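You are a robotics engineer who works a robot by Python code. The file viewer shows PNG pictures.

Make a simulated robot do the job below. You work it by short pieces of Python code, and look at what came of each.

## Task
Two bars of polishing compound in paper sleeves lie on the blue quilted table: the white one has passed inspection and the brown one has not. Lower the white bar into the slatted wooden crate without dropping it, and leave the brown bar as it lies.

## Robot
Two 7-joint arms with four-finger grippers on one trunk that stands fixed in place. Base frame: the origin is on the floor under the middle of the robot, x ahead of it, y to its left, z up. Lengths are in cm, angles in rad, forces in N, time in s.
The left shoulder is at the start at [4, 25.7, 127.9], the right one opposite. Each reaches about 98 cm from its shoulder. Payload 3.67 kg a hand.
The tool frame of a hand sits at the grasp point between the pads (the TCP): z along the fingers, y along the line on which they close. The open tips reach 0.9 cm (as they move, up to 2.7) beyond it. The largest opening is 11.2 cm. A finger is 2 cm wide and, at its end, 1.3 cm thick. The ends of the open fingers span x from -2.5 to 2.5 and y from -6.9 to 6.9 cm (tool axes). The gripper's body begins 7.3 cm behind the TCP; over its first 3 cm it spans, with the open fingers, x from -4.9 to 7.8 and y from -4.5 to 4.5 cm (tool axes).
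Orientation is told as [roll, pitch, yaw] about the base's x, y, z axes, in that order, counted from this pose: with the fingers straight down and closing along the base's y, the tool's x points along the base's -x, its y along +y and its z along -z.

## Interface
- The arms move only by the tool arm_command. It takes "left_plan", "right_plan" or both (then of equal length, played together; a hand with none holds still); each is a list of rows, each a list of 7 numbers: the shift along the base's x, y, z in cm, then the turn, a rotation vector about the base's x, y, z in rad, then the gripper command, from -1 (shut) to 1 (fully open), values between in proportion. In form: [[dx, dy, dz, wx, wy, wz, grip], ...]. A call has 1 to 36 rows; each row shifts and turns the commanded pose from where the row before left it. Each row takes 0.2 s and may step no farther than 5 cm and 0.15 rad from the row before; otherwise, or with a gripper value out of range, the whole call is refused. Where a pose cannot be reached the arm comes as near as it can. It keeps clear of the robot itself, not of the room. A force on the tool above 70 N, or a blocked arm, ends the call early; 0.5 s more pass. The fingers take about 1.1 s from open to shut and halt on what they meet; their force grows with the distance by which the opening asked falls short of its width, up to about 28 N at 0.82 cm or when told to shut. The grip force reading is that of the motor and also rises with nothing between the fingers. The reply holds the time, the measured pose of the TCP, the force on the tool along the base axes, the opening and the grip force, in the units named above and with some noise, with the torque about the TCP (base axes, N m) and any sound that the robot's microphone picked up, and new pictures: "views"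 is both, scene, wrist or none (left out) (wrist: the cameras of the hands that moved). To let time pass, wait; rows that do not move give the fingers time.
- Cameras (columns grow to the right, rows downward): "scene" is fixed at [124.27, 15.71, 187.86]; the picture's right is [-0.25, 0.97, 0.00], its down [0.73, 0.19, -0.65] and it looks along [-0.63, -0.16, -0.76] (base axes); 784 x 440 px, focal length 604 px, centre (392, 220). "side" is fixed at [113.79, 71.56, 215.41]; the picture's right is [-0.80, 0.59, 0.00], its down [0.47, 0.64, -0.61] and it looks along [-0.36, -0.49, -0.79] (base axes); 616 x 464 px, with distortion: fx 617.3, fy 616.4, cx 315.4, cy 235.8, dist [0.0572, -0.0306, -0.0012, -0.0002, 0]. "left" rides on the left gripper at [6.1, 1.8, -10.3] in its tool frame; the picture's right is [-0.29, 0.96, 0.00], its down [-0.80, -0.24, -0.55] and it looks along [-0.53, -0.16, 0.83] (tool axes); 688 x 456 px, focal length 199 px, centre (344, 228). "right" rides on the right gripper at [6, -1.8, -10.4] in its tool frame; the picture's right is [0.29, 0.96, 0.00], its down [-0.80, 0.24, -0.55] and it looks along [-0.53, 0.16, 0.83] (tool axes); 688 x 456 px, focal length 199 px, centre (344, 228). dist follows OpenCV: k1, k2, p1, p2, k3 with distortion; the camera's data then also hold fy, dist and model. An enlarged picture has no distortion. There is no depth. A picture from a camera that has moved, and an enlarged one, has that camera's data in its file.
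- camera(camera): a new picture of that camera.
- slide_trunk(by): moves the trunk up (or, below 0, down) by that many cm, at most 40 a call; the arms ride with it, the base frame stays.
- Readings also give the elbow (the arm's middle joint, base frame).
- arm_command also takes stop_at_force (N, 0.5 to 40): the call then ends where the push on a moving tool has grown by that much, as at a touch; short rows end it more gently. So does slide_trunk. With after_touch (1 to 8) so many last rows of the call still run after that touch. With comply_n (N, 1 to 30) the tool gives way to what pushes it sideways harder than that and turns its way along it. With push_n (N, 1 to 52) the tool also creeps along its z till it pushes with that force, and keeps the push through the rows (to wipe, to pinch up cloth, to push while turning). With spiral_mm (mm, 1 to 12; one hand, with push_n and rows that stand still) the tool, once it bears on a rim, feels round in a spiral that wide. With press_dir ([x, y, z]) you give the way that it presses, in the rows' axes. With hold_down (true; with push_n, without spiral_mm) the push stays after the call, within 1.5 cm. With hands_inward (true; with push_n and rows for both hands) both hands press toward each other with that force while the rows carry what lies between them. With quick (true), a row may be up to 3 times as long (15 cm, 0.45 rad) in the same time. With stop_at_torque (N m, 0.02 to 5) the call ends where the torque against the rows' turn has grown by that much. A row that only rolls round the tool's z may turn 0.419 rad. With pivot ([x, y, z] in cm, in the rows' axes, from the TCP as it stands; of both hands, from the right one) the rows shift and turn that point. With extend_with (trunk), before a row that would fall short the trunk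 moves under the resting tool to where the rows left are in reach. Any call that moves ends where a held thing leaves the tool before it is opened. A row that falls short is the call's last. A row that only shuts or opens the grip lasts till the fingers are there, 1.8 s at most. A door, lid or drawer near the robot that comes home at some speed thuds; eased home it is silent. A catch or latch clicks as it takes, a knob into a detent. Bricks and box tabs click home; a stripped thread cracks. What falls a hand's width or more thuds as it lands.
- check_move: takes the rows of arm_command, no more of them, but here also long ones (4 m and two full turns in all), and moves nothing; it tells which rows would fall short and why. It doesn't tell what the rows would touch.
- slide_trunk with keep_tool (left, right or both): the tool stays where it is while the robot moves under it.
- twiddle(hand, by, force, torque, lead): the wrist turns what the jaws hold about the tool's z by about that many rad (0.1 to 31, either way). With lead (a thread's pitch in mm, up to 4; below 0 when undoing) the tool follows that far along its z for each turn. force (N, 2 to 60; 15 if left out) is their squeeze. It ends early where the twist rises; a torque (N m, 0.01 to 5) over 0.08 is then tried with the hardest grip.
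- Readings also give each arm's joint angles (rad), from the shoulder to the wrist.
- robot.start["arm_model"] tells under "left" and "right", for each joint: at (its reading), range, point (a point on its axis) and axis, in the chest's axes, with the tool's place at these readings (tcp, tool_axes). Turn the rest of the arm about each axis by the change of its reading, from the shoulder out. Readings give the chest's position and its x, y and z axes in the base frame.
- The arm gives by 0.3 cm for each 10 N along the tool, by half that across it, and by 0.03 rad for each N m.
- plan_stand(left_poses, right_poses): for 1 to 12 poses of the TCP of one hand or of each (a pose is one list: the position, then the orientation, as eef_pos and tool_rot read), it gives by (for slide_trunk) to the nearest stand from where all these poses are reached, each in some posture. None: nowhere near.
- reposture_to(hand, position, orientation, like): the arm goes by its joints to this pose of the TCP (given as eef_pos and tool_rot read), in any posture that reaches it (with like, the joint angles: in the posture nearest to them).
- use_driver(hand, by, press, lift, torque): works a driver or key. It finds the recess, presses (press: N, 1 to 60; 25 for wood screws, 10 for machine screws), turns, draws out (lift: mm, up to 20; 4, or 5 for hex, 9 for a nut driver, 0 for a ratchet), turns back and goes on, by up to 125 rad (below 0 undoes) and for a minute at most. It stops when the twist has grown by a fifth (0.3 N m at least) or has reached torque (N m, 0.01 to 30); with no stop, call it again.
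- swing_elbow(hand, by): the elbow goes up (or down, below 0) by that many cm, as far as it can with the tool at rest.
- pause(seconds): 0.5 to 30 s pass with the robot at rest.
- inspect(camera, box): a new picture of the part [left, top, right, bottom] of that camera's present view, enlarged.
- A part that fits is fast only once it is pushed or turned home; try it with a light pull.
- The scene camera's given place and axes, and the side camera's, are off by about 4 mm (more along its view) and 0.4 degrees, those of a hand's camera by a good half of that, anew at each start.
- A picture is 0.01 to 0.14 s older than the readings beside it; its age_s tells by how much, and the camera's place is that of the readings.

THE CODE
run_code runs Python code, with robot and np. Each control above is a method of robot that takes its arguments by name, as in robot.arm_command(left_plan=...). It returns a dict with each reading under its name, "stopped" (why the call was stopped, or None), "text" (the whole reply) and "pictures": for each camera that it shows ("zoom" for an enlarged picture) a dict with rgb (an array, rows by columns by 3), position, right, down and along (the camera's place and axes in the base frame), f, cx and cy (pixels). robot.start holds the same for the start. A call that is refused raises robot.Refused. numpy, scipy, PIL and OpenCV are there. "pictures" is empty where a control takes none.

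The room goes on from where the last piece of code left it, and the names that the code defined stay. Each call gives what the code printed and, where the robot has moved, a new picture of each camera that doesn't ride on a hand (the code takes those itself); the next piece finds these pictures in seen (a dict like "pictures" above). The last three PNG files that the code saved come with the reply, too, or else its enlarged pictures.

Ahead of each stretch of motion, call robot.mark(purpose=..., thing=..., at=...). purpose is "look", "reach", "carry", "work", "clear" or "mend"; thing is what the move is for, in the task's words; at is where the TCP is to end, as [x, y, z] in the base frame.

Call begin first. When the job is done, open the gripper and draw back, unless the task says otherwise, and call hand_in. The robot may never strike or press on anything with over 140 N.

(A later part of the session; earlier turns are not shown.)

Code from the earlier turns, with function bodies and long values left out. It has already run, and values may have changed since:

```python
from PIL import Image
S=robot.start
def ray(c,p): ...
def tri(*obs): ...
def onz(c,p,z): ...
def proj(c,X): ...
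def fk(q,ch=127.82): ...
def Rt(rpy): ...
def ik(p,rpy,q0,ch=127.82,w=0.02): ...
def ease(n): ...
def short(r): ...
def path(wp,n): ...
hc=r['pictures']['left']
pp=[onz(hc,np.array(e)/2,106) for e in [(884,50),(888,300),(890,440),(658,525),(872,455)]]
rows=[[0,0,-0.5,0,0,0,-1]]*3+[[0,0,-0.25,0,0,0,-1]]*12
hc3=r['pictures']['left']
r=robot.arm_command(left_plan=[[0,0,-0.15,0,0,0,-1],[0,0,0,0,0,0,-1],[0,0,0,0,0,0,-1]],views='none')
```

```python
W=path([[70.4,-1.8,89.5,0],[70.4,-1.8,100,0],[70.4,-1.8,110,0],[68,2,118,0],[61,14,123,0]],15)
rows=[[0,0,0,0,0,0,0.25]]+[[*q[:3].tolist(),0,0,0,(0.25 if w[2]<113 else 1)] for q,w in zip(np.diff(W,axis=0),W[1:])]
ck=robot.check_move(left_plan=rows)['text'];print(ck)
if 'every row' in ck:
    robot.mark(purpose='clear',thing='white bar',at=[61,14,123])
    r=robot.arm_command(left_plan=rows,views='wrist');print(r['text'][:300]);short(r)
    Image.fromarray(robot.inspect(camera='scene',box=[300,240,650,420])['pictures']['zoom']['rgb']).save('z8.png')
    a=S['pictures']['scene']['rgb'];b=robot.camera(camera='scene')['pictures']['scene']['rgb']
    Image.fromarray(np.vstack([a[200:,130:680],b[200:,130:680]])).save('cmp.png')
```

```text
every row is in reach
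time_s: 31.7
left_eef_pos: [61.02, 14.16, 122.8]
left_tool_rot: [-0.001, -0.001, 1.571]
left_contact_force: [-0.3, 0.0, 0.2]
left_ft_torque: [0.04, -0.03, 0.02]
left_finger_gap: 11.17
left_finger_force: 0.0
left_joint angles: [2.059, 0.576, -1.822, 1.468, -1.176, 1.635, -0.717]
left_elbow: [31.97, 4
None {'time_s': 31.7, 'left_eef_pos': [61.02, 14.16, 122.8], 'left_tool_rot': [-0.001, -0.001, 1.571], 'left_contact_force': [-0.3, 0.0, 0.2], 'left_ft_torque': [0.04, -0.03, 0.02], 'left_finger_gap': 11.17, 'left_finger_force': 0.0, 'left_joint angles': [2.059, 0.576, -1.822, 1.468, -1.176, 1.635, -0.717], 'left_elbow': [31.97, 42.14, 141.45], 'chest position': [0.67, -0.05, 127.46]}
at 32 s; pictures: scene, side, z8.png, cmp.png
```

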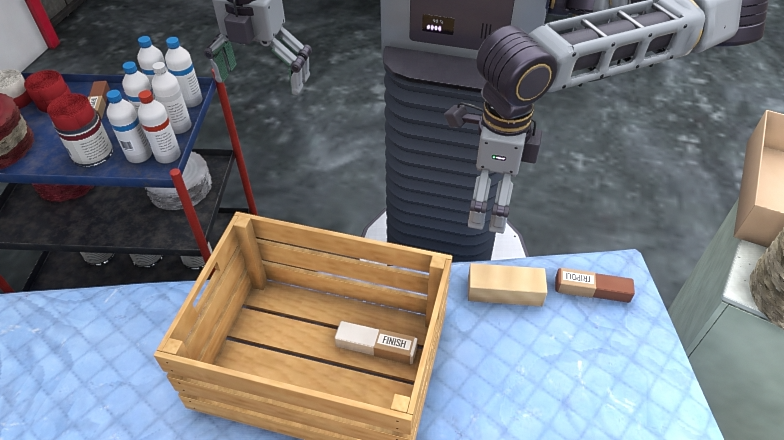

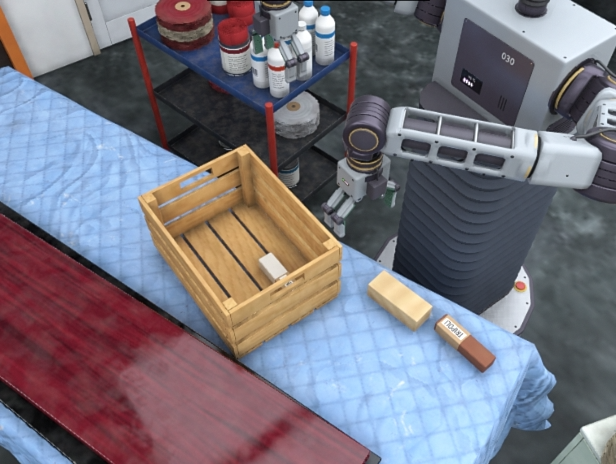

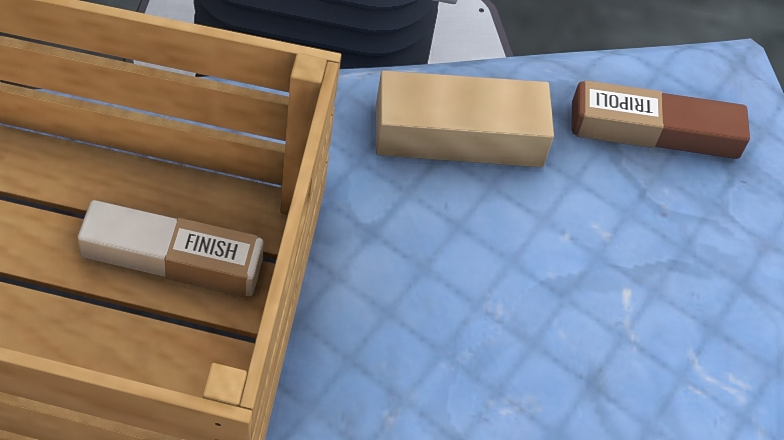

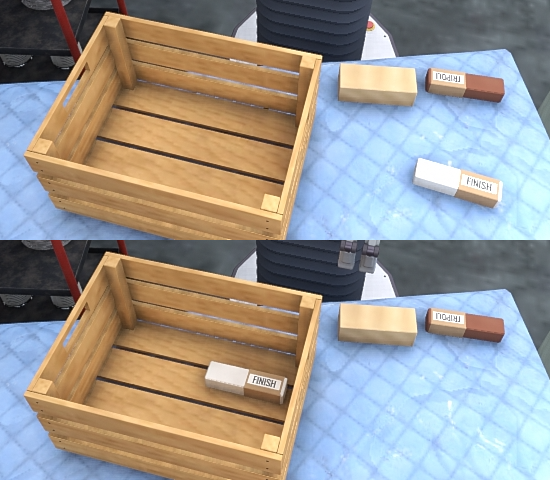

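Request:
hand_in()

```text
Handed in.
```

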